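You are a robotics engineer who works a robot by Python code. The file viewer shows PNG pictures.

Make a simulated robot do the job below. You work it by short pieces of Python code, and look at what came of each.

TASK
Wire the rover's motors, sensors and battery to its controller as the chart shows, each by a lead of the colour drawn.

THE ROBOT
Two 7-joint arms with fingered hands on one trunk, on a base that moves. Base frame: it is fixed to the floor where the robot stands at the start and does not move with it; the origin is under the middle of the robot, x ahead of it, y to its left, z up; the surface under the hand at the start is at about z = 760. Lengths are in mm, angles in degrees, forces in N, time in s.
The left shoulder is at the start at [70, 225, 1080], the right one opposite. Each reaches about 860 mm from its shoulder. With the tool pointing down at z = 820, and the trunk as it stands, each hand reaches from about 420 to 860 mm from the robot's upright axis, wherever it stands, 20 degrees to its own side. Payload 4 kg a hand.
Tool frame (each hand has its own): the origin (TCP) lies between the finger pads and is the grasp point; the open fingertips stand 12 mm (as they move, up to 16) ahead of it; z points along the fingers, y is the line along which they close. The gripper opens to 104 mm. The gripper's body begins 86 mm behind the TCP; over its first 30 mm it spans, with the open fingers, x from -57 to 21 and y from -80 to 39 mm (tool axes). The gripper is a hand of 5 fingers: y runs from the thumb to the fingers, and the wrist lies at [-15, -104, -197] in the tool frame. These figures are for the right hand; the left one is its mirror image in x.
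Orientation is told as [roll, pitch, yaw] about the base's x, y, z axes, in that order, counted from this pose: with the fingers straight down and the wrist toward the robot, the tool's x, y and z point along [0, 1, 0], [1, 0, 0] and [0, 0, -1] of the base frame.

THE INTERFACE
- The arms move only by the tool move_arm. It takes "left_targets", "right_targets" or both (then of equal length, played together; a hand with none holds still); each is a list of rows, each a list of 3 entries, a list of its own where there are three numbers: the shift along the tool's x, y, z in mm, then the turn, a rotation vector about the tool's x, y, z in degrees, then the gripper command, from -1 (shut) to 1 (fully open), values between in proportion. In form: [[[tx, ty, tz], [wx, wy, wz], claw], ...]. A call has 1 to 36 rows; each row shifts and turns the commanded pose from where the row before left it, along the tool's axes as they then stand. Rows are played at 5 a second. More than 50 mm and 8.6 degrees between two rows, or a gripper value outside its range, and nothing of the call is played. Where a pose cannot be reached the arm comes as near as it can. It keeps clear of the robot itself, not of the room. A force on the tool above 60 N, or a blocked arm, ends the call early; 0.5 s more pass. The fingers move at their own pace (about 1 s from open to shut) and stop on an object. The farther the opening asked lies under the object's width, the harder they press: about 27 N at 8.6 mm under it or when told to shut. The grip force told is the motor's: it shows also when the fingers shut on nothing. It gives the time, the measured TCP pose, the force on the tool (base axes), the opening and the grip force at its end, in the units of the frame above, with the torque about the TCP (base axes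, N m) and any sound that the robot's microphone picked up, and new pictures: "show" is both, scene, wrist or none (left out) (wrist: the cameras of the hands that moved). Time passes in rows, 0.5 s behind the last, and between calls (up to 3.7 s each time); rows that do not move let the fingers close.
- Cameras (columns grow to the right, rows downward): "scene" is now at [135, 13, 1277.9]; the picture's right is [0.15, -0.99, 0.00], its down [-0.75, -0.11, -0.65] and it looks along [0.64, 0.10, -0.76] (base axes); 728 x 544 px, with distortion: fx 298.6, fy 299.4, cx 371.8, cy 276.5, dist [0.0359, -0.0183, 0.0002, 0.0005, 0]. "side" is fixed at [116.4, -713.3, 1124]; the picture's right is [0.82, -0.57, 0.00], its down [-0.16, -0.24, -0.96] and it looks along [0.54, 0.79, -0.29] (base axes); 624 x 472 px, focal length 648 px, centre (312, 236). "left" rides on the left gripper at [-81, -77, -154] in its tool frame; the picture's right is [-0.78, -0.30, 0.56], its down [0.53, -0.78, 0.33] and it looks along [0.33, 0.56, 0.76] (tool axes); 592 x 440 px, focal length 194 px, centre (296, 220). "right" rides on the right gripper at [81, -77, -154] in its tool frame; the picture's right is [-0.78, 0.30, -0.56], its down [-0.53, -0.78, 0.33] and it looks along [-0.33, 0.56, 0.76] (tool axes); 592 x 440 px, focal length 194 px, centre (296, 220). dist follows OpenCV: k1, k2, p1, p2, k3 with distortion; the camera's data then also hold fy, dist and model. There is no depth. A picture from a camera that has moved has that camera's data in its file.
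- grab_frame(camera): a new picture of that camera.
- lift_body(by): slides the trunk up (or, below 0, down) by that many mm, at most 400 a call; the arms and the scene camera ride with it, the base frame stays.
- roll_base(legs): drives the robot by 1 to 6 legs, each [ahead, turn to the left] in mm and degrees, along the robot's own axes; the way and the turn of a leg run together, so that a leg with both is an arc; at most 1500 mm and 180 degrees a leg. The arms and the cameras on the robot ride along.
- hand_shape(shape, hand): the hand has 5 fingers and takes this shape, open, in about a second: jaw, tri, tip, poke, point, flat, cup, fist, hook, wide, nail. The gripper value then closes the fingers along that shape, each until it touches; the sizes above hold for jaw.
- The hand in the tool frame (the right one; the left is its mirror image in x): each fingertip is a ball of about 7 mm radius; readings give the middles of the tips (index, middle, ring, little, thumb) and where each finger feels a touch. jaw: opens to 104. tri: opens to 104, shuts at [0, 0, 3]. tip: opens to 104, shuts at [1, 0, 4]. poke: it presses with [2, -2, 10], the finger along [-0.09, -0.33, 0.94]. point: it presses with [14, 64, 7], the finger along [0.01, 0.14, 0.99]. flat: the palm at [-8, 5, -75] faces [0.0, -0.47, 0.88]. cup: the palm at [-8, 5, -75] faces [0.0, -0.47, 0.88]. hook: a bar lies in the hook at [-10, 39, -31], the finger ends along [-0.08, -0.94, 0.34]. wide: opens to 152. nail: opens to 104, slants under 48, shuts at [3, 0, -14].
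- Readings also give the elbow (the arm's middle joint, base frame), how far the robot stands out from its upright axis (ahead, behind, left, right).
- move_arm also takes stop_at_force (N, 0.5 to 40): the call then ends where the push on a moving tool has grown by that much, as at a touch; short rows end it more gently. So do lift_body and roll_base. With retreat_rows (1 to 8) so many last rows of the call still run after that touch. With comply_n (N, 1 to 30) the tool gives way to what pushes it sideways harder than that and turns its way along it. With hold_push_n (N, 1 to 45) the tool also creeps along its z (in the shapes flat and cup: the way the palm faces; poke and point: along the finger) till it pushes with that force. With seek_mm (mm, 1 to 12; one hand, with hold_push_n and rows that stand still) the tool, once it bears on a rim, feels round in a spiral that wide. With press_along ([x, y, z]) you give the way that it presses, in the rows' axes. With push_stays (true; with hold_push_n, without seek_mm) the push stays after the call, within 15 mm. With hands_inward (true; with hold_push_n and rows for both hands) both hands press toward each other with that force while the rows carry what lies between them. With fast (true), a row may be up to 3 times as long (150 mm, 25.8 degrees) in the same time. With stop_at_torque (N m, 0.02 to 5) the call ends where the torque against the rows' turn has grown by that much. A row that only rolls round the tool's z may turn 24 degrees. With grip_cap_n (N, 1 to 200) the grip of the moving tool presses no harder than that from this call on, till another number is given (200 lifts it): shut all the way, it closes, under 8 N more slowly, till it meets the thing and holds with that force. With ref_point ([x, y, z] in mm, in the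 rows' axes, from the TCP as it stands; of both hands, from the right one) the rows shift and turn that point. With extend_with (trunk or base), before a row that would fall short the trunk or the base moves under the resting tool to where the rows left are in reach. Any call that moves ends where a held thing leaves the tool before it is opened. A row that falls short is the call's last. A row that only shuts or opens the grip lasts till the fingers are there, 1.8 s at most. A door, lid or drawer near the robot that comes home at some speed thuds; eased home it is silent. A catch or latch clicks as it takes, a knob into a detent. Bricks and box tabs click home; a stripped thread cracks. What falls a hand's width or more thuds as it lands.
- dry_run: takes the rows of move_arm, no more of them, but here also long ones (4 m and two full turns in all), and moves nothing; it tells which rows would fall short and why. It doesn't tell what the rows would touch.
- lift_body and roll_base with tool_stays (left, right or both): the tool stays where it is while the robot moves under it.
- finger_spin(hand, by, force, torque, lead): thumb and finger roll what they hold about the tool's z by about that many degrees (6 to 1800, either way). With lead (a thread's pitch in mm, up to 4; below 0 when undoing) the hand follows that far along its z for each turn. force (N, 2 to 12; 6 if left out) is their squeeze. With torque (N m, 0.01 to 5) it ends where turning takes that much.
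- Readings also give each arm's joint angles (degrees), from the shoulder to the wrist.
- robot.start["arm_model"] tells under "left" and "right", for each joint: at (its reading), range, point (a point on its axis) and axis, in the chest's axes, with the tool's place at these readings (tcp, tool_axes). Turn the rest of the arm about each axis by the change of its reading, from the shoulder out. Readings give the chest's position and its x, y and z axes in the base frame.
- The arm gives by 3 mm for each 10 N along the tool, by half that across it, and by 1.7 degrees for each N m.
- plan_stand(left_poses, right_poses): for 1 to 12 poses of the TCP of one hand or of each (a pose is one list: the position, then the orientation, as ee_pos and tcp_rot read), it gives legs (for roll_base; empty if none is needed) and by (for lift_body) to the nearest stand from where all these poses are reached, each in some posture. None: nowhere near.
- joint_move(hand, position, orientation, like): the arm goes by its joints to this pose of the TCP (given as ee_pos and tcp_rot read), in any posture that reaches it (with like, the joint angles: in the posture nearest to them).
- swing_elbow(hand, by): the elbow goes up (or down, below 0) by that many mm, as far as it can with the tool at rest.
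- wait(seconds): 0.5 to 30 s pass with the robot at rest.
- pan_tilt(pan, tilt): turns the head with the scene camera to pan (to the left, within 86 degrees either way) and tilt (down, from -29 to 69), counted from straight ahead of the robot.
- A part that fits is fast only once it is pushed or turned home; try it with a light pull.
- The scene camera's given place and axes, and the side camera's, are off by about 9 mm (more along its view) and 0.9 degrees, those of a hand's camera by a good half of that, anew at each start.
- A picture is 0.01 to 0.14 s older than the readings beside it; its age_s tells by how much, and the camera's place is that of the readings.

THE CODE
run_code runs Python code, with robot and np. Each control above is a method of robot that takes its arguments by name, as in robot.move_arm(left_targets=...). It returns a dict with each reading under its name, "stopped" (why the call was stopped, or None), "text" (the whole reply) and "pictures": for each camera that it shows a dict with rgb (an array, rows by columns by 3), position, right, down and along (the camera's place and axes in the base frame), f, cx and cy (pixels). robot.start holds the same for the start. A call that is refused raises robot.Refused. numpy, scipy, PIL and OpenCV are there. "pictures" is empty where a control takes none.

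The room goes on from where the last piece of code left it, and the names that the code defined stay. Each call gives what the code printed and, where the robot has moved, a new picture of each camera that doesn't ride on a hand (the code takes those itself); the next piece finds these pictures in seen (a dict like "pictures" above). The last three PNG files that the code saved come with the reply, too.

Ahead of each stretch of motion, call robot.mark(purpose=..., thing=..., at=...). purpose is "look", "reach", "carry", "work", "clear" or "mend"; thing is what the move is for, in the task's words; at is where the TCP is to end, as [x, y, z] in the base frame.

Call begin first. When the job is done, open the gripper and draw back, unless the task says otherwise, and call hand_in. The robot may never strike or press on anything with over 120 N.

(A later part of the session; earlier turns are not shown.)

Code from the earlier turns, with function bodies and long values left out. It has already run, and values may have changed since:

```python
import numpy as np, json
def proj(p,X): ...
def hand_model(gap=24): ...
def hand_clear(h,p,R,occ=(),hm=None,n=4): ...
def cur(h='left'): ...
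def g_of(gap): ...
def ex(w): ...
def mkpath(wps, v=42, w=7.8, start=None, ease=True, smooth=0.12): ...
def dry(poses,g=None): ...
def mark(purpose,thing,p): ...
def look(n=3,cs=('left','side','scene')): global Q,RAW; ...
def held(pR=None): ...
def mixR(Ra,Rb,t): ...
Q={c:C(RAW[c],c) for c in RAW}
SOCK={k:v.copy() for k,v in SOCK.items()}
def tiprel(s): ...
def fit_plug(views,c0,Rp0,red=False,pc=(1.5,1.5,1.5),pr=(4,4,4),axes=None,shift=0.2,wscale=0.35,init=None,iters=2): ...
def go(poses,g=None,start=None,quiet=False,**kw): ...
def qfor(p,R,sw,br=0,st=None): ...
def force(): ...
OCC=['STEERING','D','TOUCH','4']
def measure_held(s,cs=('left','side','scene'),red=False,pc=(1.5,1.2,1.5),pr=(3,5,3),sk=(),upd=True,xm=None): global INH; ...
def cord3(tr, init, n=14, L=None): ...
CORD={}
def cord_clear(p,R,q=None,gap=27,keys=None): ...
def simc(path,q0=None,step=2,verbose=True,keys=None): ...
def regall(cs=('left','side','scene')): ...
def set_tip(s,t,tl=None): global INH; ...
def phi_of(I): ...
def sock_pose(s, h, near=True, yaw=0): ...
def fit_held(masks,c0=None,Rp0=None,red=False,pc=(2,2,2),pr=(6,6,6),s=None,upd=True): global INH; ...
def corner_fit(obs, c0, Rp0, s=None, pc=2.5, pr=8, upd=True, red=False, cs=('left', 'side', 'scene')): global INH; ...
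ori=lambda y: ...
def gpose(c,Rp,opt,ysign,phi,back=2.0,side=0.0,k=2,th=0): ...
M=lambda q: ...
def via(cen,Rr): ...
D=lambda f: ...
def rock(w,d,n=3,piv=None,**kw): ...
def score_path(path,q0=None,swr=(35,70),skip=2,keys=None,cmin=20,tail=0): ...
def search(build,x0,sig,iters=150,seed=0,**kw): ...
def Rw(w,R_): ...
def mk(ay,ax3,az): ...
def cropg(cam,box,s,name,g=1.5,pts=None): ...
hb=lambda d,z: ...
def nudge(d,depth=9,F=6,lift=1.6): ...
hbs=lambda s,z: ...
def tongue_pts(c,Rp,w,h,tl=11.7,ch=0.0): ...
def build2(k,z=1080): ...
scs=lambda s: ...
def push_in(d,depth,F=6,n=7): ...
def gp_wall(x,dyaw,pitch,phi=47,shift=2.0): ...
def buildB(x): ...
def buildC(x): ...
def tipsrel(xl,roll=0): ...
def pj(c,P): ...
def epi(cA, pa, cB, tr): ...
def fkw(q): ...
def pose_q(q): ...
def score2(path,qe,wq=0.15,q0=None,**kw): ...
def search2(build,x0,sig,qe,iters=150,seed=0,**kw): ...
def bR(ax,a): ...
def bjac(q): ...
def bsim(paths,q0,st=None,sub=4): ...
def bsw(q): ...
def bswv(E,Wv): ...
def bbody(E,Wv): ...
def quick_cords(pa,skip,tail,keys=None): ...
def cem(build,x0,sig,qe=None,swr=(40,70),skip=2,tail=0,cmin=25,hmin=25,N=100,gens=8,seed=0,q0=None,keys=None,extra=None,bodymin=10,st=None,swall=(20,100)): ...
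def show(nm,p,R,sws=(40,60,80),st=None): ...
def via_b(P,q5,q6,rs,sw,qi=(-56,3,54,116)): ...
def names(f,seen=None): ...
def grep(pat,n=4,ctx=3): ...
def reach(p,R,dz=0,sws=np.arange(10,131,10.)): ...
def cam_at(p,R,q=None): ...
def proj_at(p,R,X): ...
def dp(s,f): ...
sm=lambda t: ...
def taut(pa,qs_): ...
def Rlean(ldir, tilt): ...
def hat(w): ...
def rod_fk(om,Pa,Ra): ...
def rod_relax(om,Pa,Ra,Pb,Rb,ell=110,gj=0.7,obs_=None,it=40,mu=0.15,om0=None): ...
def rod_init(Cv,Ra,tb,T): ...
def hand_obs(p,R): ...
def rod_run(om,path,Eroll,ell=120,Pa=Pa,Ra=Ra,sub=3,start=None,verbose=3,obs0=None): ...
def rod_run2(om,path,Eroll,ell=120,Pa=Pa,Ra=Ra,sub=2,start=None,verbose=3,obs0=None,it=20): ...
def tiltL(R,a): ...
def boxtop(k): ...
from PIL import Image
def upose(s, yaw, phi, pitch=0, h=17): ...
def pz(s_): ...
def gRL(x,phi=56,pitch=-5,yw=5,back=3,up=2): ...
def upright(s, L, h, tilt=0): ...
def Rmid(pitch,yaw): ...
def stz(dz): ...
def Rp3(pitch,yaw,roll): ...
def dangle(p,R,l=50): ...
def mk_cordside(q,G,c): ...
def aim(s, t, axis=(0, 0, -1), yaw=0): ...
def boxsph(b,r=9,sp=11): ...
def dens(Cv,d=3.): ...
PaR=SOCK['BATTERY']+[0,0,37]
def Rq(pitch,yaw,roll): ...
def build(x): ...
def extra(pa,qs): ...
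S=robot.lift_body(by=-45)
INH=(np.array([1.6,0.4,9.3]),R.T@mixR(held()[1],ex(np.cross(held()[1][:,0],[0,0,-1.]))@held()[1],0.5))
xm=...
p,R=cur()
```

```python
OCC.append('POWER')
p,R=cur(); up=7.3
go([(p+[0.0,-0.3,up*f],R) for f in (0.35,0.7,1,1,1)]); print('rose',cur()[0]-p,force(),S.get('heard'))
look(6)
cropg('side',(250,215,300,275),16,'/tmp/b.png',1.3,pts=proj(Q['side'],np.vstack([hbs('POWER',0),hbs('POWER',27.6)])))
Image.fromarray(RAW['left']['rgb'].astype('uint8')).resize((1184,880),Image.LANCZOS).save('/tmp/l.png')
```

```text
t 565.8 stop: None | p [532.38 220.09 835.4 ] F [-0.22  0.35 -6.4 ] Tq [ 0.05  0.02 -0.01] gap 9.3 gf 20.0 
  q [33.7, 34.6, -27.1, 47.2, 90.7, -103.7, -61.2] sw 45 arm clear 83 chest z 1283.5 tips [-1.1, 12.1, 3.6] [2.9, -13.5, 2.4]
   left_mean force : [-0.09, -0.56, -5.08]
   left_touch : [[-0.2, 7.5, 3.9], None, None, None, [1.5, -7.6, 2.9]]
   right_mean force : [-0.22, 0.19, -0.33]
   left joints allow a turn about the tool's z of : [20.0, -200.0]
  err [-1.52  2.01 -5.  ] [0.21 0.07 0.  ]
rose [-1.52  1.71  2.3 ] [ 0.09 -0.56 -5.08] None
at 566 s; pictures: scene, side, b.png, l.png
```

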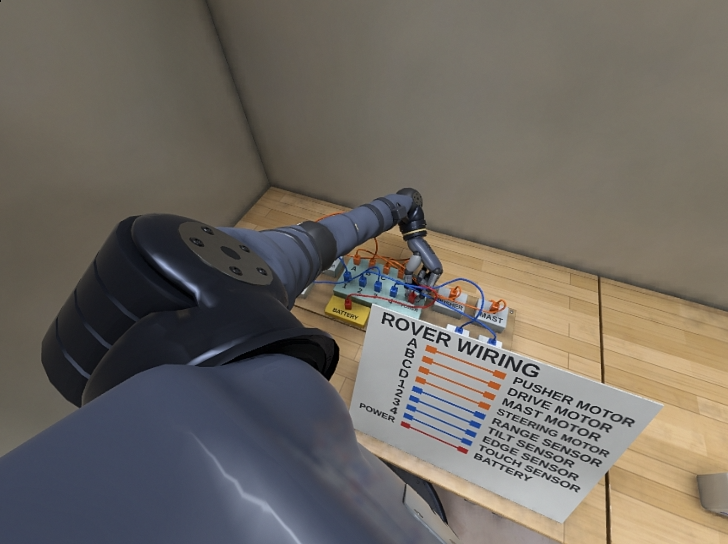

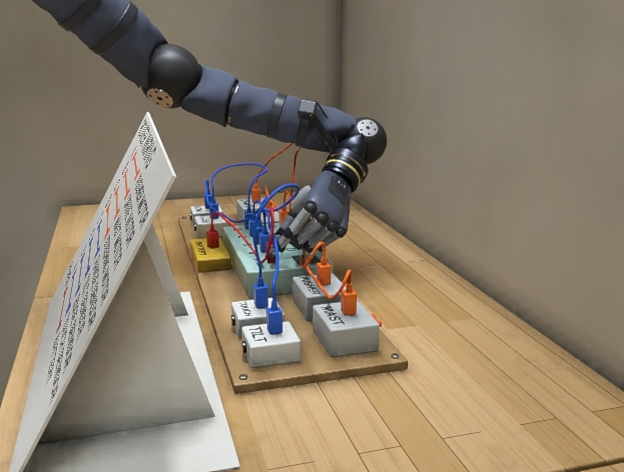

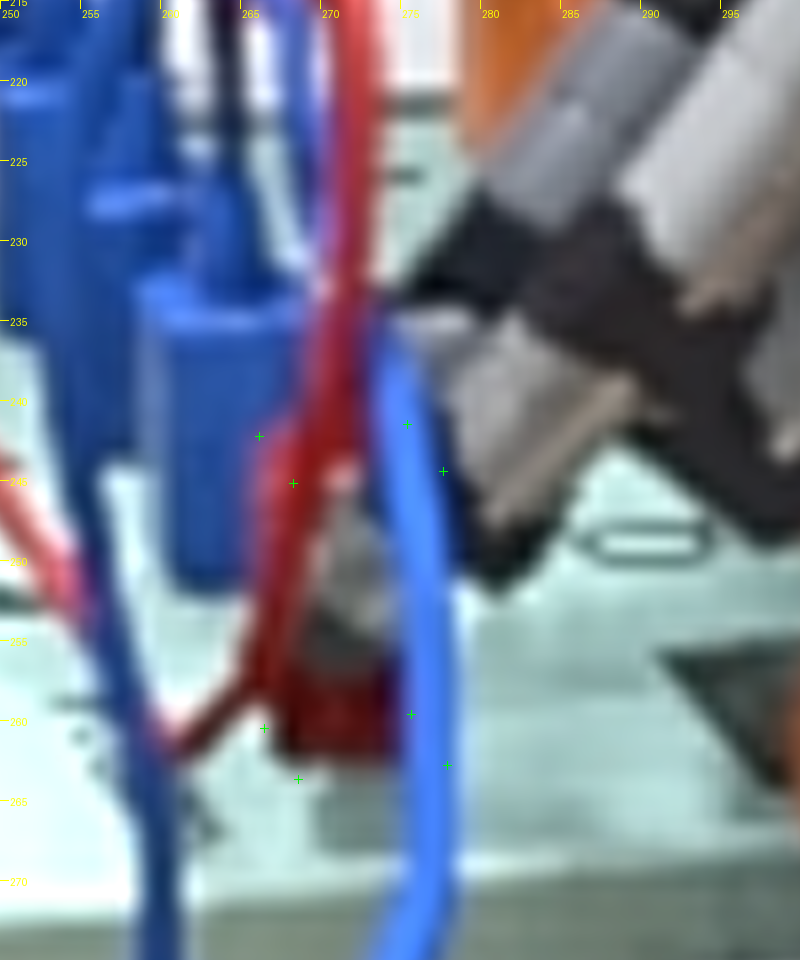

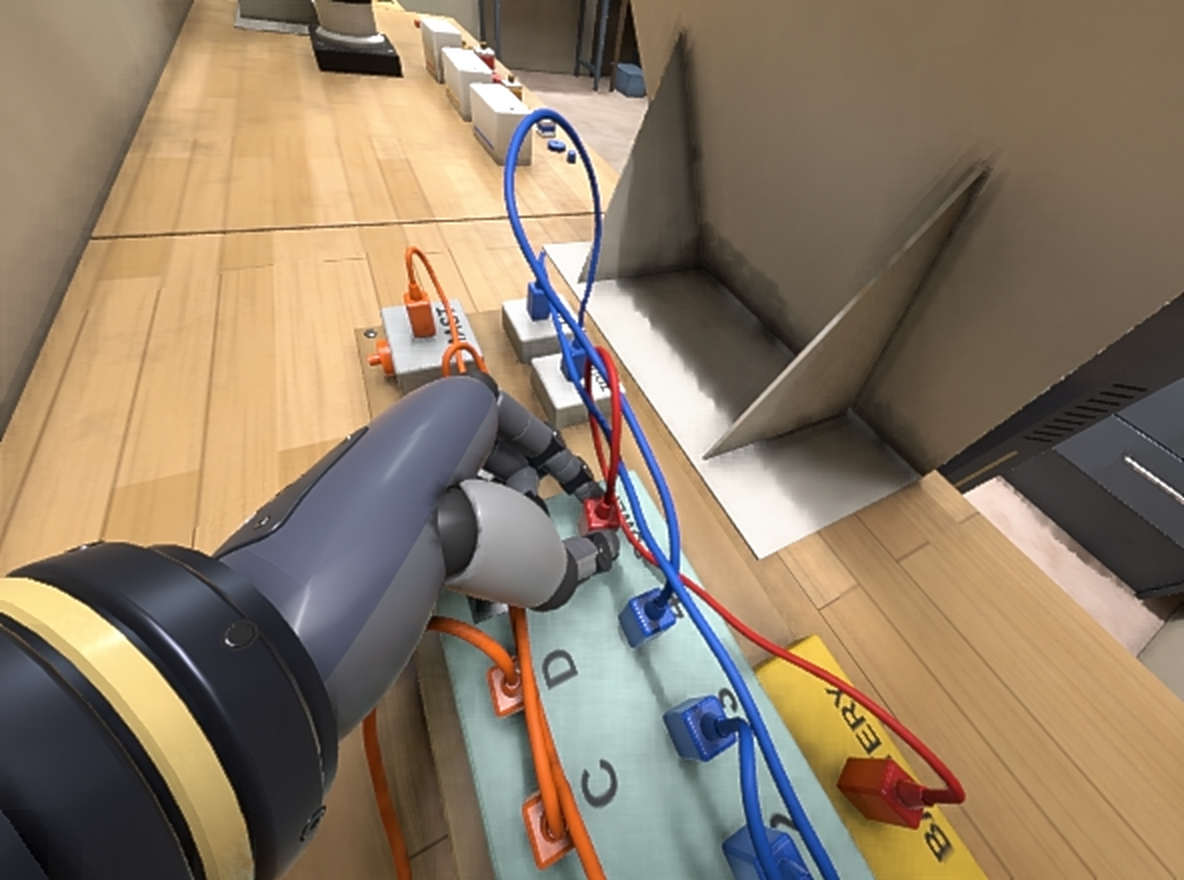

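```python
side4=[(264,228),(265,215),(270,203),(280,192),(292,184),(299,184),(297,186),(285,186),(270,193),(258,208),(253,225),(254,245),(258,262),(260,277)]
cropg('side',(230,160,330,300),7,'/tmp/a.png',1.2)
cropg('scene',(335,215,500,345),6,'/tmp/b.png',1.3)
KEYS=[k for k in CORD if k not in 'R4']
for phi in (26,30,34):
    pB,RB=upose('B',270,phi,0,18)
    for d in ((0,0,0),(12,0,16),(28,0,34)):
        pp=pB+d; r_=reach(pp,RB,45)
        print(phi,d,r_,hand_clear('left',pp,RB,[o for o in OCC if o!='B'],hand_model(23),1),cord_clear(pp,RB,qfor(pp,RB,50) if r_!='out' else None,23,KEYS)[:3])
```

```text
26 (0, 0, 0) 20-110 [112, -86, -78] [(5.7, 'fingers', 'plugC')] [(-3, 'D', 'tips'), (0, 'B', 'flange'), (4, 'A', 'fingers')]
26 (12, 0, 16) 20-110 [112, -88, -78] [(9.9, 'tips', 'plugA')] [(7, 'D', 'tips'), (8, 'B', 'fingers'), (11, 'A', 'fingers')]
26 (28, 0, 34) 20-110 [113, -90, -78] [(28.4, 'tips', 'plugA')] [(15, 'B', 'fingers'), (21, 'A', 'tips'), (30, 'C', 'tips')]
30 (0, 0, 0) 20-110 [112, -91, -79] [(5.7, 'fingers', 'plugC')] [(-3, 'D', 'tips'), (7, 'A', 'fingers'), (9, 'B', 'flange')]
30 (12, 0, 16) 20-110 [113, -92, -79] [(9.9, 'tips', 'plugA')] [(7, 'D', 'tips'), (12, 'A', 'fingers'), (13, 'B', 'tips')]
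30 (28, 0, 34) 20-110 [114, -95, -79] [(28.4, 'tips', 'plugA')] [(21, 'A', 'tips'), (21, 'B', 'fingers'), (30, 'C', 'tips')]
34 (0, 0, 0) 20-110 [113, -95, -81] [(5.6, 'fingers', 'plugC')] [(-4, 'D', 'tips'), (10, 'A', 'fingers'), (11, 'B', 'fingers')]
34 (12, 0, 16) 20-110 [113, -97, -81] [(9.9, 'tips', 'plugA')] [(7, 'D', 'tips'), (13, 'B', 'tips'), (14, 'A', 'fingers')]
34 (28, 0, 34) 30-110 [114, -100, -82] [(28.4, 'tips', 'plugA')] [(21, 'A', 'tips'), (23, 'B', 'tips'), (30, 'C', 'tips')]
at 566 s; pictures: a.png, b.png
```

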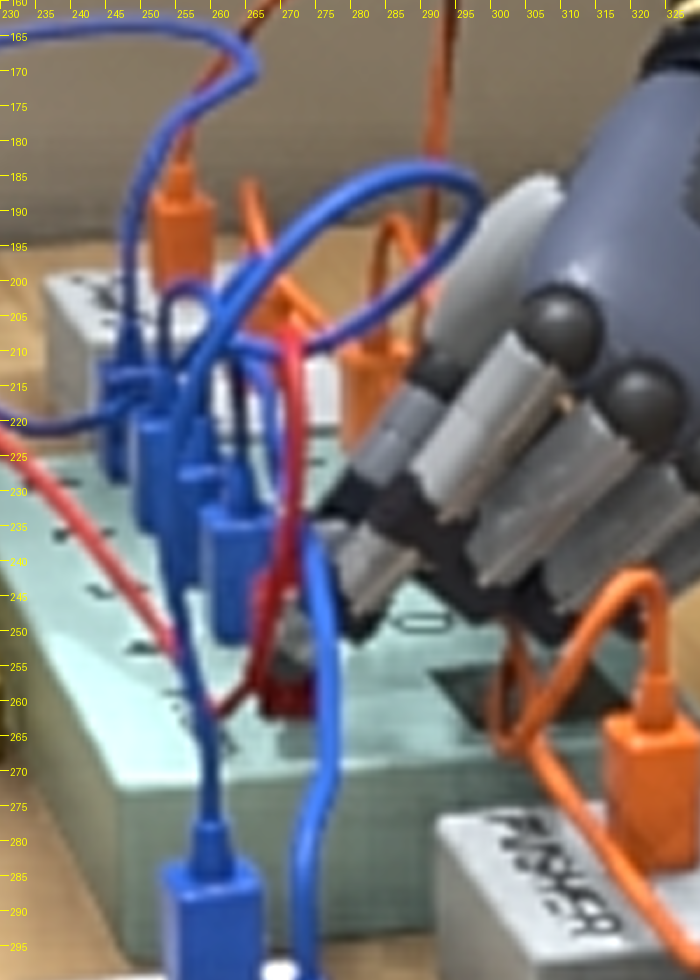

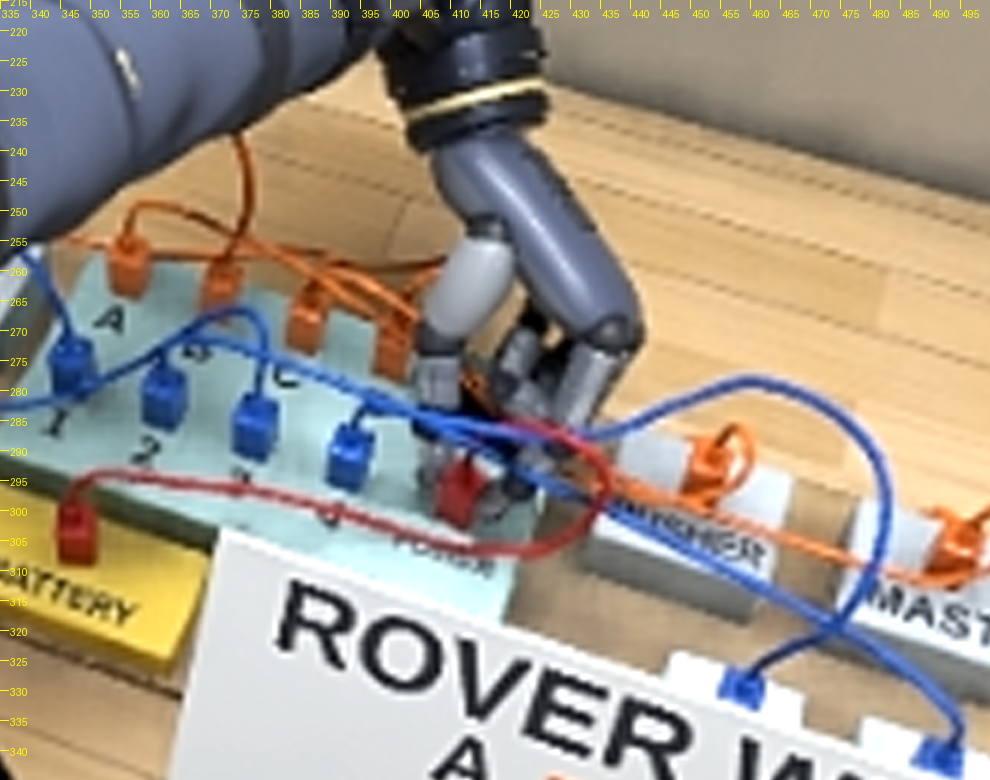

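```python
side4=[(264,226),(263.5,215),(264.5,209),(270,210),(276,208),(285,202),(294,194),(298,188),(293,184),(285,185.5),(276,191),(266,201),(258,212),(255,222),(255,240),(257,255),(260,268),(260,277)]
scene4=[(395,285),(397,282.5),(405,284),(415,286),(425,287.5),(434,287.5),(443,284),(452,280),(461,278.5),(471,281),(479,288),(482,298),(481,310),(476,318),(468,323),(460,327)]
CORD['4']=cord3([(Q['side'],side4),(Q['scene'],scene4)],[[528,268,849],[526,258,880],[525,215,885],[530,170,900],[535,125,935],[510,85,945],[485,80,900],[485,94,837]],16)
sceneR=[(348,299),(351,294.5),(360,294.5),(375,297),(390,301),(405,305),(418,307),(428,306),(434,301),(435.5,295),(432,289),(425,285.5),(418,286),(413,291)]
sideR=[(211,222),(213,213),(220,214),(230,223),(242,237),(253,251),(260,262),(266,257),(269,243),(271.5,230),(272,215),(271,207)]
CORD['R']=cord3([(Q['side'],sideR),(Q['scene'],sceneR)],[PaR,[466,352,855],[485,290,845],[500,220,820],[510,175,840],[518,175,885],[524,205,890],SOCK['POWER']+[0,0,37]],16)
print(dens(CORD['4'],35).round().astype(int).tolist()); print(dens(CORD['R'],35).round().astype(int).tolist())
pB,RB=upose('B',270,31,0,18); hovB2=(pB+[26,0,32],RB)
p0,Rs0=cur(); p0=p0+[0,0,-2]; ret=(p0+[24,-1,30],Rs0)
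def build(x):
    return mkpath([ret,(np.array(x[0:3]),Rw(x[3:6],mixR(Rs0,RB,0.4))),(np.array(x[6:9]),Rw(x[9:12],mixR(Rs0,RB,0.9))),hovB2],start=(p0,Rs0),v=34,w=6)
xB=cem(build,[590,230,905,0,0,0, 622,305,890,0,0,0],[10,10,8,4,4,4]*2,swr=(35,70),skip=2,tail=1,cmin=18,hmin=22,N=100,gens=7)
pathB=build(xB); qs=simc(pathB,step=1)
```

```text
cord length 392 cost 11.2
cord length 376 cost 5.9
[[528, 268, 849], [517, 260, 880], [519, 228, 890], [514, 199, 906], [524, 167, 912], [541, 142, 928], [538, 113, 946], [516, 89, 954], [501, 72, 933], [476, 79, 911], [480, 87, 877], [485, 94, 844]]
[[462, 363, 831], [468, 347, 856], [480, 314, 851], [492, 284, 838], [503, 254, 824], [509, 221, 814], [511, 190, 827], [512, 169, 855], [517, 168, 889], [523, 195, 901], [526, 217, 875]]
8.0 {'n': 8, 'jm': 7, 'sw': 45, 'swr': (42, 45), 'room': 53, 'body': 107, 'cord': 18, 'hand': 24, 'dq': 11, 'q': [38.0, 46.0, -22.0, 35.0, 90.0, -103.0, -78.0]} [570. 256. 911.  -4.  -2.  -5. 616. 299. 902.  -7.  -2.  -5.]
n=8 room 45@4 body 95 joint 7(j6)@2 hand (5.4, 'tips', 'plugPOWER')@0 max dq 11 end sw 45 [  38.   46.  -22.   35.   90. -103.  -78.]
cords (1, 'C', 'curled') @ 0
  0 [546. 219. 847.] sw 44 [  36.   34.  -27.   45.   90. -105.  -62.] (5.4, 'tips', 'plugPOWER') (1, 'C', 'curled')
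  1 [560. 222. 874.] sw 43 [  38.   36.  -27.   47.   91. -107.  -60.] (29.3, 'tips', 'plugPOWER') (10, 'D', 'fingers')
  2 [566. 243. 905.] sw 44 [  36.   41.  -23.   55.   94. -108.  -60.] (49.5, 'tips', 'plugD') (25, 'C', 'tips')
  3 [580. 266. 910.] sw 44 [  35.   43.  -22.   54.   95. -108.  -64.] (53.3, 'tips', 'plugD') (24, 'D', 'tips')
  4 [610. 288. 905.] sw 42 [  40.   43.  -22.   44.   93. -108.  -73.] (43.1, 'wrist', 'back') (24, 'D', 'tips')
  5 [616. 312. 896.] sw 43 [  39.   45.  -21.   41.   93. -106.  -76.] (45.7, 'wrist', 'back') (19, 'B', 'tips')
  6 [615. 339. 876.] sw 44 [  38.   46.  -22.   38.   91. -104.  -77.] (27.3, 'tips', 'plugB') (18, 'A', 'tips')
  7 [615. 352. 865.] sw 45 [  38.   46.  -22.   35.   90. -103.  -78.] (24.1, 'tips', 'plugB') (20, 'A', 'tips')
  7 [615. 352. 865.] sw 45 [  38.   46.  -22.   35.   90. -103.  -78.] (24.1, 'tips', 'plugB') (20, 'A', 'tips')
at 566 s; pictures: none, as the robot has not moved
```

```python
xB[0]=580; xB[1]=248
pathB=build(xB); simc(pathB,verbose=False); dry(pathB+mkpath([(pB,RB),(pB+[0,0,-12],RB)],start=hovB2))
p,R=cur()
go([(p+[0.3,-0.3,-3.5],R),(p+[0.5,-0.5,-7],R)],quiet=True); print(force(),S.get('heard'))
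p,R=cur(); F=force()
mark('clear','red lead plug in POWER',pathB[1][0])
off=np.array([0,0,0.45*F[2]])
go([(p+off*0.8,R),(p+off,R)]+[(a+off,b) for a,b in pathB[:2]],g_of(23),quiet=True); print(S['stopped'],S.get('heard'),cur()[0]-pathB[1][0],force())
if not S['stopped']:
    mark('mend','orange lead plug in B',pB)
    go(pathB[2:],g_of(23))
    look(5)
    Image.fromarray(RAW['left']['rgb'].astype('uint8')).resize((1184,880),Image.LANCZOS).save('/tmp/l.png')
    cropg('left',(280,235,360,315),11,'/tmp/a.png',1.2,pts=proj(Q['left'],np.vstack([hbs(s,z) for s in 'ABC' for z in (0,28)])))
```

```text
n=8 room 43@4 body 95 joint 6(j6)@2 hand (4.9, 'tips', 'plugPOWER')@0 max dq 8 end sw 45 [  38.   46.  -22.   35.   90. -103.  -78.]
cords (0, 'C', 'curled') @ 0
every row is in reach
[-2.25  1.04  5.4 ] None
None None [ 0.85  0.04 -0.35] [-0.82 -0.06 -0.5 ]
t 569.8 stop: None | p [614.17 350.45 864.5 ] F [-0.7   0.19  0.2 ] Tq [-0.01  0.02 -0.02] gap 23.2 gf 0.1 
  q [39.4, 46.6, -25.4, 33.8, 92.6, -102.1, -79.3] sw 48 arm clear 55 chest z 1285.7 tips [0.3, 18.8, 4.4] [0.2, -20.4, 3.4]
   left joints allow a turn about the tool's z of : [10.0, -210.0]
  err [-1.25 -1.21 -0.33] [-0.3   0.   -0.01]
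at 570 s; pictures: scene, side, l.png, a.png
```

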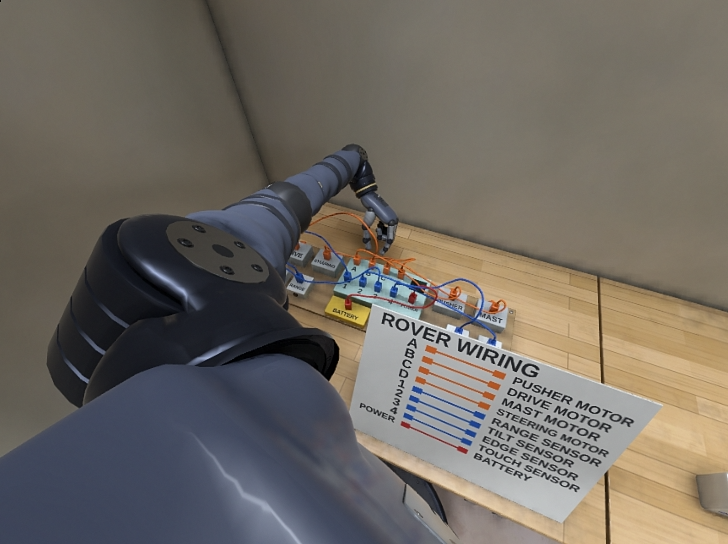

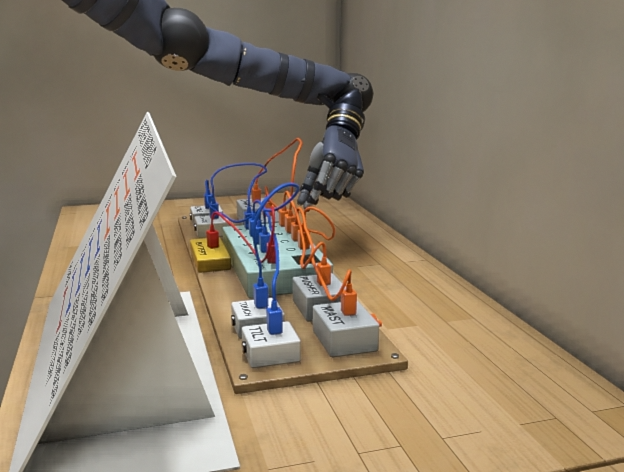

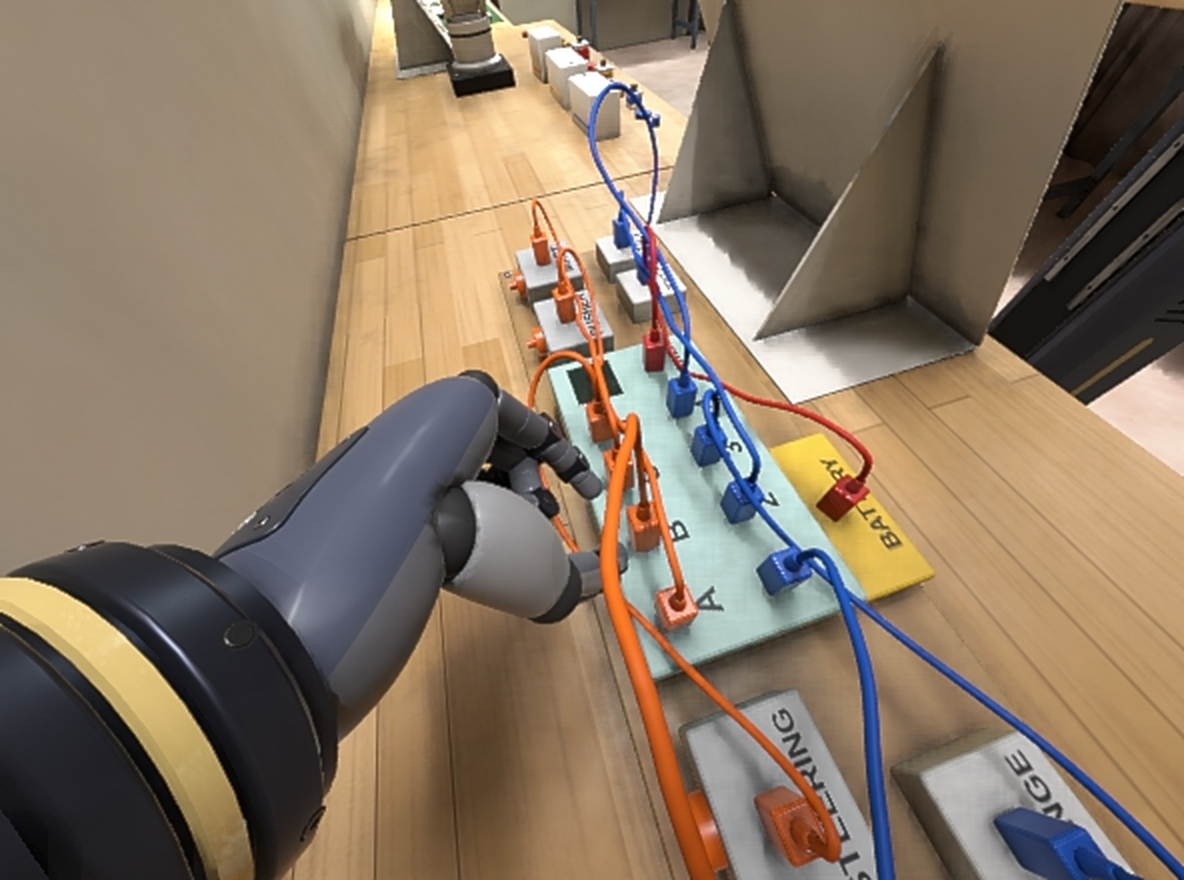

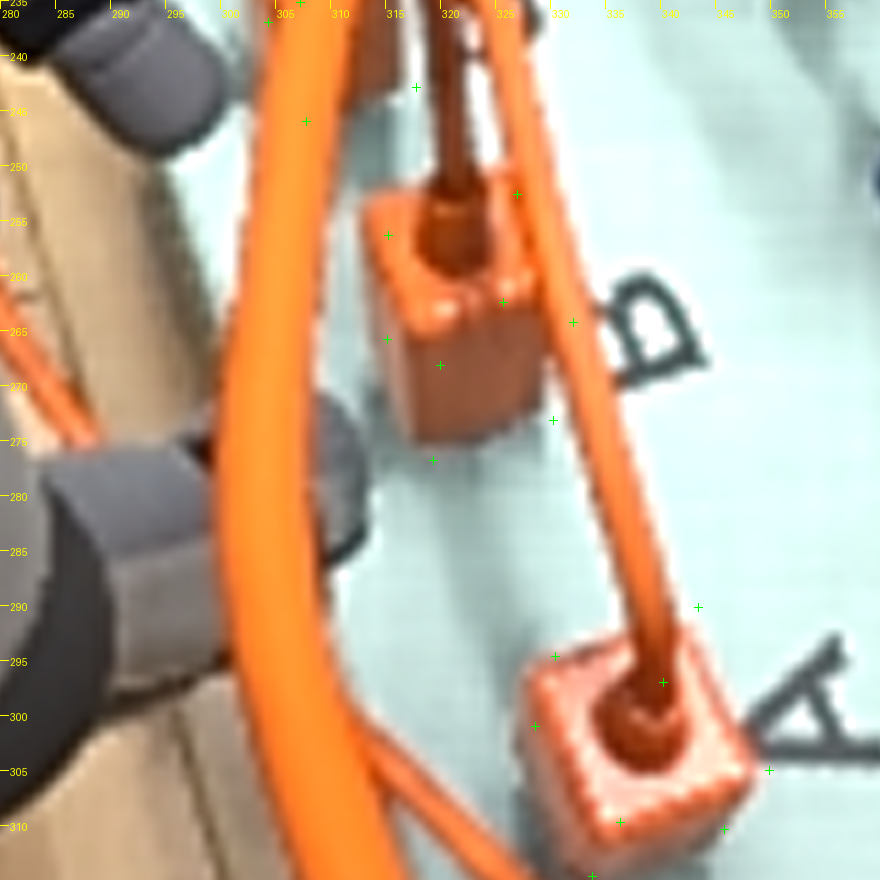

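```python
tg=pB+[1.0,-2.4,0.5]
path=mkpath([(tg+[10,0,12],RB),(tg,RB)],v=14)
go(path,g_of(23),stop_at_force=3.5)
look(4)
p,R=cur(); print([(p+R@np.array(t)-SOCK['B']).round(1) for t in (S['left_fingertips'][0],S['left_fingertips'][4])])
cropg('left',(265,215,345,305),10,'/tmp/a.png',1.2,pts=proj(Q['left'],np.vstack([hbs(s,z) for s in 'ABC' for z in (28,)])))
cropg('side',(270,185,325,255),14,'/tmp/b.png',1.2)
```

```text
t 571.8 stop: None | p [591.05 349.89 834.4 ] F [0.03 0.54 0.8 ] Tq [-0.01  0.01  0.02] gap 23.1 gf 0.1 
  q [32.3, 46.8, -23.7, 39.0, 93.9, -98.6, -78.7] sw 50 arm clear 79 chest z 1285.7 tips [-0.2, 18.2, 4.2] [0.2, -20.4, 3.4]
   left_touch : [[1.6, 33.8, -16.5], None, None, None, None]
   left joints allow a turn about the tool's z of : [10.0, -210.0]
  err [0.63 0.64 1.07] [ 0.3   0.1  -0.01]
[array([  1. , -19.9,  18.8]), array([ 1.7, 18.7, 19.5])]
at 572 s; pictures: scene, side, a.png, b.png
```

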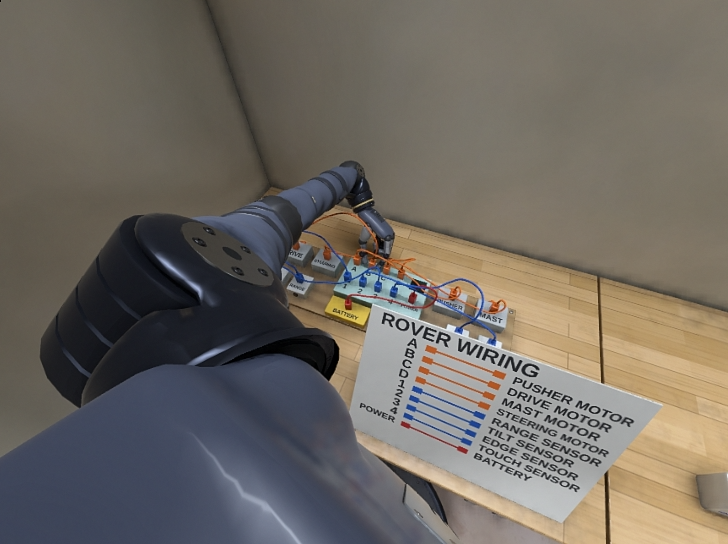

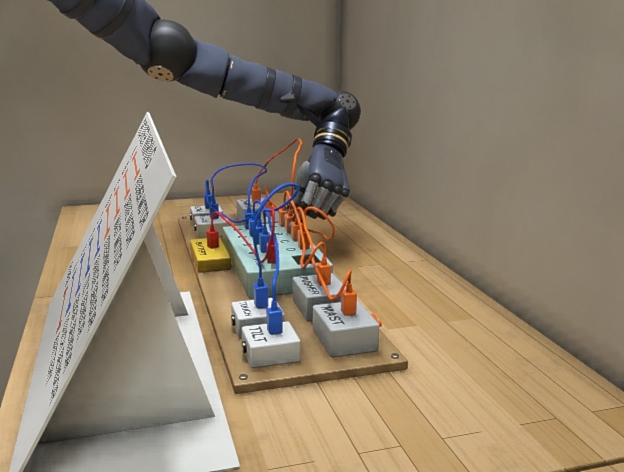

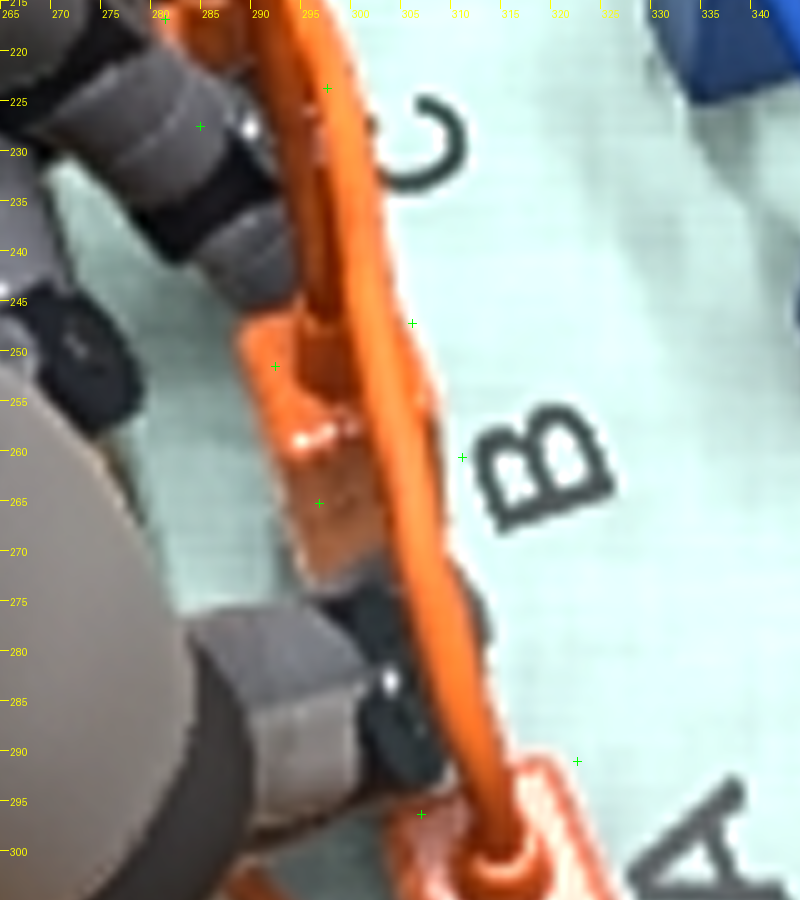

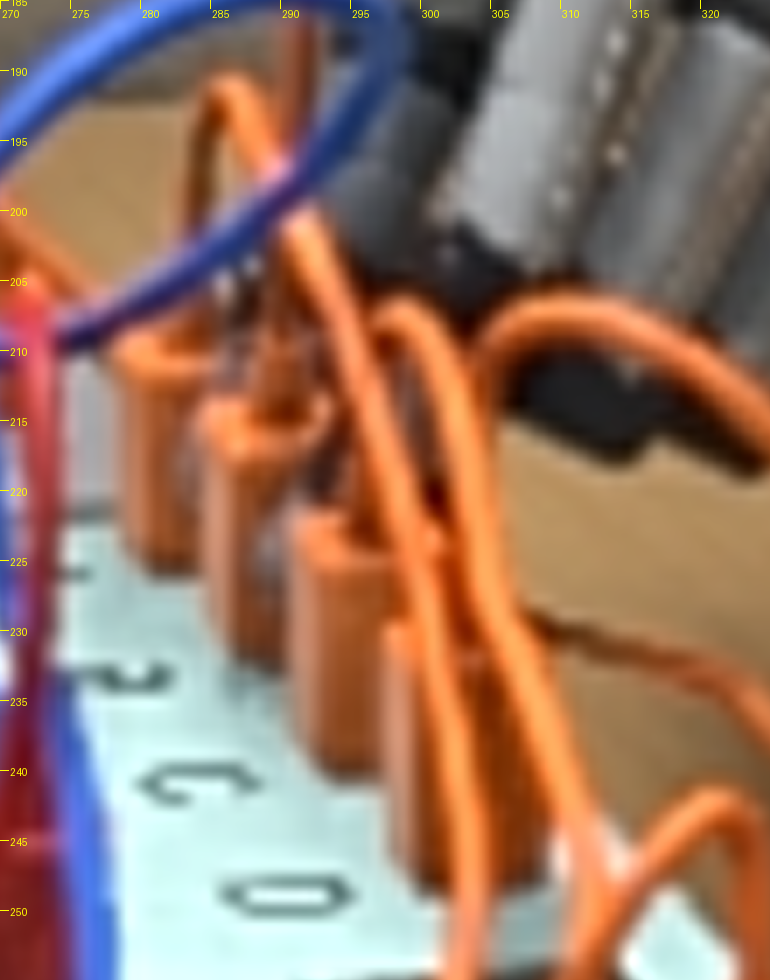

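```python
p,R=cur()
go([(p+[1.2,-0.3,0],R)]*3,-1,grip_cap_n=17)
p,R=cur()
rock((0,0,0),(0,2.2,-8.5),4,p,stop_at_force=13,grip_cap_n=19)
print(S.get('heard'), 'moved',cur()[0]-p)
look(5)
cropg('left',(265,215,345,305),10,'/tmp/a.png',1.2,pts=proj(Q['left'],np.vstack([hbs(s,z) for s in 'ABC' for z in (28,)])))
cropg('side',(272,195,312,255),16,'/tmp/b.png',1.2,pts=np.vstack([proj(Q['side'],hbs(s,z)) for s in ('A','B','C','D') for z in (0,28)]))
```

```text
t 572.9 stop: None | p [592.63 349.26 832.2 ] F [ 0.03 -1.99  0.2 ] Tq [-0.    0.01  0.02] gap 11.7 gf 16.8 
  q [32.9, 46.5, -24.0, 38.1, 93.6, -98.7, -79.0] sw 50 arm clear 77 chest z 1285.6 tips [-1.0, 10.7, 4.1] [0.4, -13.4, 3.3]
   left_mean force : [0.18, -0.4, 0.11]
   left_touch : [[-0.8, 7.4, 3.4], None, None, None, [0.7, -9.2, 3.0]]
   right_mean force : [-0.36, -0.39, 0.41]
   left joints allow a turn about the tool's z of : [10.0, -210.0]
  err [ 0.38 -0.33 -2.2 ] [-0.   0.  -0.1]
t 574.1 stop: None | p [592.66 349.8  827.9 ] F [ 0.35 -0.73  8.4 ] Tq [-0.03  0.02  0.  ] gap 9.5 gf 18.8 
  q [34.0, 45.7, -24.4, 35.3, 93.0, -98.8, -80.9] sw 50 arm clear 77 chest z 1285.3 tips [-1.0, 10.7, 4.1] [-1.3, -13.9, 2.2]
   left_touch : [[-1.3, 7.0, 4.3], None, None, None, [-1.5, -8.8, 2.9]]
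   left joints allow a turn about the tool's z of : [10.0, -210.0]
  err [ 0.03 -1.66  4.2 ] [-0.3  0.1  0.2]
None moved [ 0.03  0.54 -4.3 ]
at 574 s; pictures: scene, side, a.png, b.png
```

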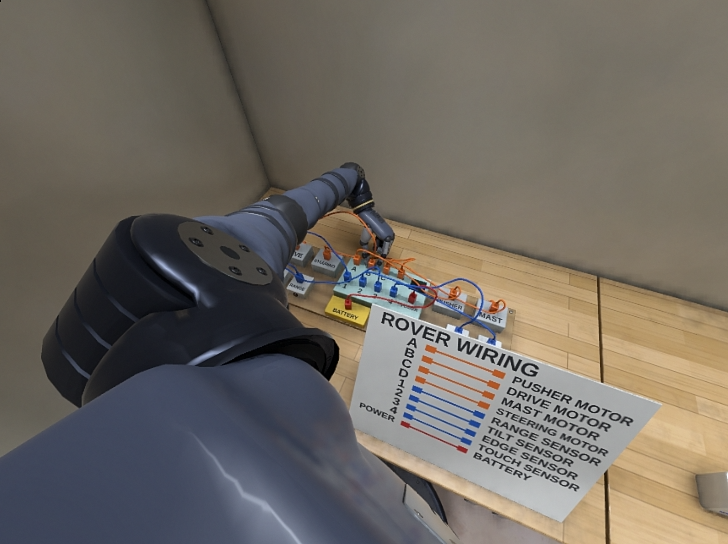

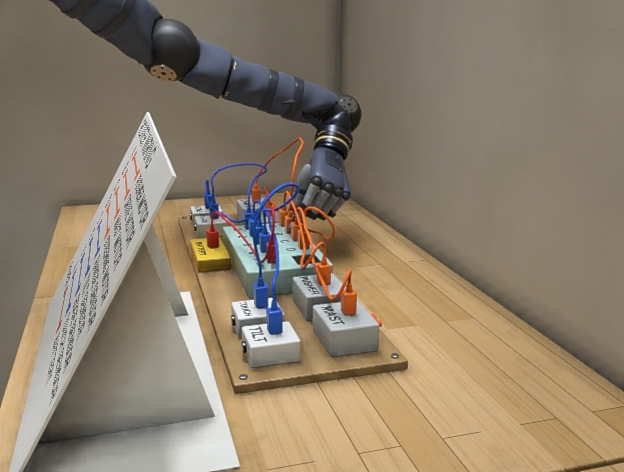

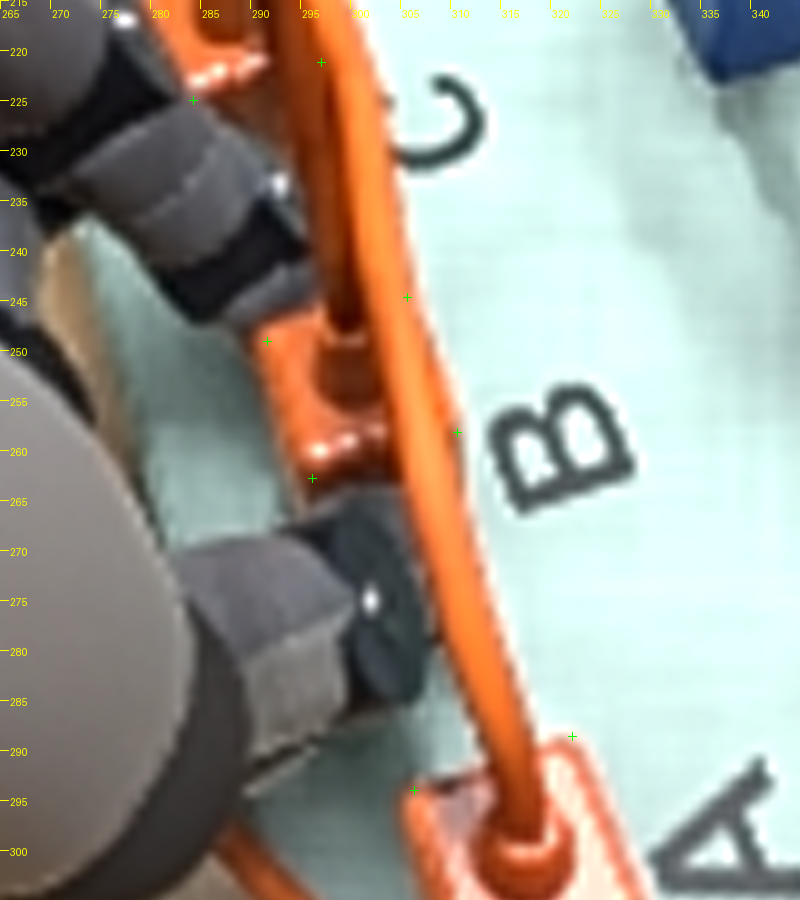

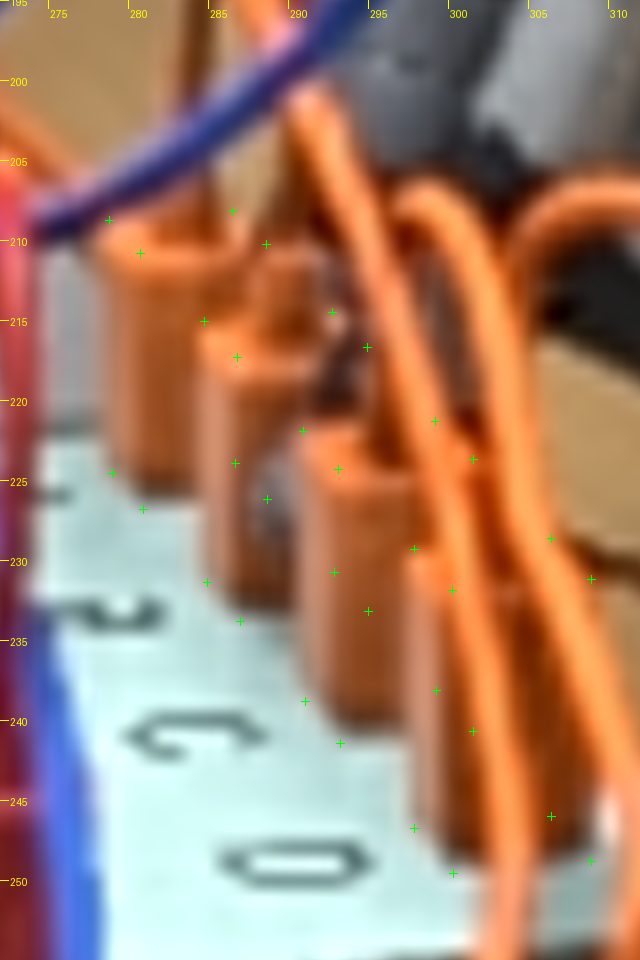

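```python
p,R=cur()
rock((0,0,0),(0,1.2,-3.8),2,p,stop_at_force=7,grip_cap_n=19)
print(S.get('heard'), 'moved',cur()[0]-p)
look(5)
cropg('left',(265,215,345,305),10,'/tmp/a.png',1.2,pts=proj(Q['left'],np.vstack([hbs(s,z) for s in 'ABC' for z in (28,)])))
# plan the way out
p0,Rs0=cur(); p0=p0+[0,0,2.5]
ret=(p0+[24,0,32],Rs0)
for nm,pp,RR in (('a',np.array([560,360,1060.]),Rw((0,0,35),Rw((0,-15,0),Rs0))),('b',np.array([520,380,1080.]),Rw((0,0,60),Rw((0,-20,0),Rs0)))):
    print(nm,reach(pp,RR,45),RR[:,2].round(2))
```

```text
t 574.9 stop: None | p [594.09 350.59 827.6 ] F [-0.41 -1.93 13.7 ] Tq [-0.03  0.03 -0.01] gap 9.5 gf 18.7 
  q [34.7, 45.4, -24.6, 34.0, 92.8, -98.9, -81.7] sw 49 arm clear 77 chest z 1285.6 tips [-1.0, 10.7, 4.1] [-1.3, -13.9, 2.2]
   left_touch : [[-0.9, 6.7, 4.3], None, None, None, [-0.8, -9.7, 3.3]]
   left joints allow a turn about the tool's z of : [10.0, -210.0]
  err [ 1.42 -0.41  3.5 ] [-0.  -0.2 -0.3]
None moved [ 1.42  0.79 -0.3 ]
a 20-70 [99, -81, -21] [-0.23 -0.16 -0.96]
b 10-60 [81, -84, 6] [-0.1  -0.16 -0.98]
at 575 s; pictures: scene, side, a.png
```

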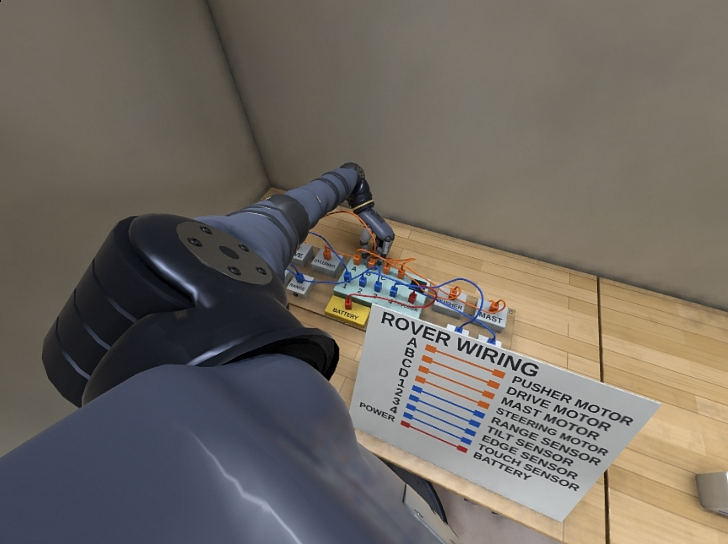

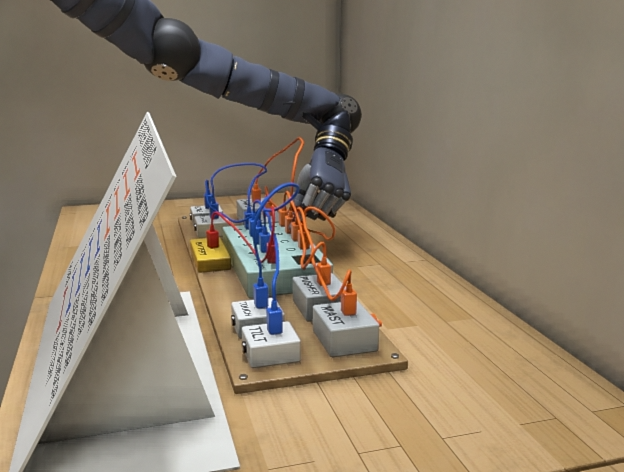

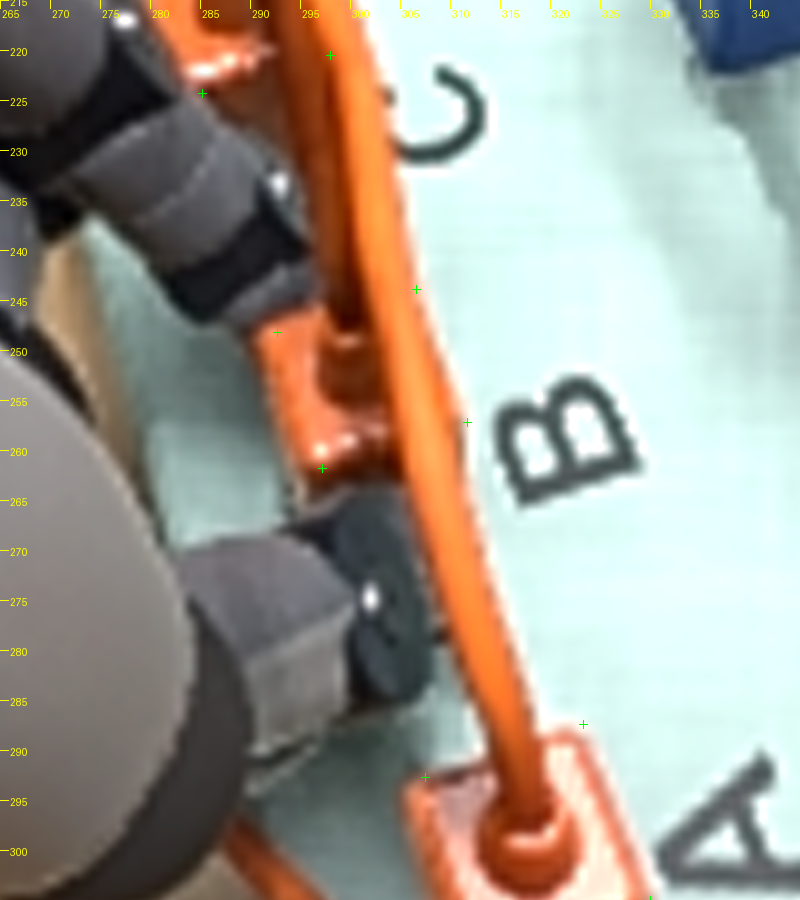

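```python
Rend=Rw((0,0,55),Rw((0,-18,0),Rs0)); pend=np.array([500,350,1070.])
def build(x):
    return mkpath([ret,(np.array(x[0:3]),Rw(x[3:6],Rs0)),(np.array(x[6:9]),Rw(x[9:12],mixR(Rs0,Rend,0.4))),(np.array(x[12:15]),Rw(x[15:18],Rend))],start=(p0,Rs0),v=40,w=7)
xE=cem(build,[620,315,900,0,-4,0, 595,290,985,0,0,0, 500,340,1070,0,0,0],[8,8,8,4,4,4, 12,12,12,6,6,6, 10,15,6,6,6,8],swr=(25,70),skip=2,tail=0,cmin=22,hmin=25,N=120,gens=8,extra=lambda pa,qs:max(0,1065-pa[-1][0][2])*0.5+max(0,pa[-1][0][0]-510)*0.3)
pathE=build(xE); qs=simc(pathE,step=1); dry(pathE)
print([cord_clear(p_,R_,None,g_)[0][0] for (p_,R_),g_ in zip(pathE,np.r_[[22]*6,np.linspace(40,104,len(pathE)-6)])])
```

```text
9.3 {'n': 9, 'jm': 14, 'sw': 58, 'swr': (46, 59), 'room': 62, 'body': 129, 'cord': 23, 'hand': 58, 'dq': 15, 'q': [-17.0, 69.0, 25.0, 107.0, 114.0, -83.0, -30.0]} [ 639.  320.  897.    1.   -5.    8.  587.  294.  982.  -14.   -3.   -1.  507.  303. 1069.   -8.    7.  -41.]
n=9 room 52@1 body 115 joint 14(j6)@0 hand (8.6, 'tips', 'plugB')@0 max dq 15 end sw 58 [-16.  69.  25. 107. 114. -83. -30.]
cords (10, 'D', 'tips') @ 0
  0 [608. 351. 848.] sw 48 [  39.   45.  -26.   31.   91. -101.  -82.] (8.6, 'tips', 'plugB') (10, 'D', 'tips')
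  1 [629. 342. 876.] sw 46 [  40.   47.  -24.   36.   92. -100.  -76.] (37.3, 'tips', 'plugB') (29, 'B', 'fingers')
  2 [638. 318. 903.] sw 47 [ 34.  50. -20.  50.  96. -94. -64.] (61.4, 'wrist', 'back') (36, 'B', 'fingers')
  3 [623. 304. 935.] sw 49 [ 23.  54. -12.  65. 103. -89. -55.] (80.3, 'tips', 'plugC') (23, 'B', 'tips')
  4 [598. 295. 968.] sw 52 [  9.  59.  -2.  79. 110. -81. -48.] (107.2, 'tips', 'plugC') (38, 'B', 'tips')
  5 [574. 294. 999.] sw 56 [ -1.  63.   6.  89. 113. -78. -43.] (139.0, 'tips', 'plugC') (68, 'B', 'tips')
  6 [ 549.  295. 1028.] sw 59 [ -6.  67.  11.  97. 114. -78. -38.] (166.5, 'tips', 'chart') (102, 'B', 'tips')
  7 [ 521.  300. 1057.] sw 59 [-14.  69.  21. 104. 114. -81. -33.] (145.8, 'tips', 'chart') (139, 'B', 'tips')
  8 [ 507.  303. 1069.] sw 58 [-16.  69.  25. 107. 114. -83. -30.] (137.7, 'tips', 'chart') (155, 'B', 'curled')
  8 [ 507.  303. 1069.] sw 58 [-16.  69.  25. 107. 114. -83. -30.] (137.7, 'tips', 'chart') (155, 'B', 'curled')
every row is in reach
[10, 29, 36, 25, 40, 69, 101, 137, 155]
at 575 s; pictures: scene, side
```

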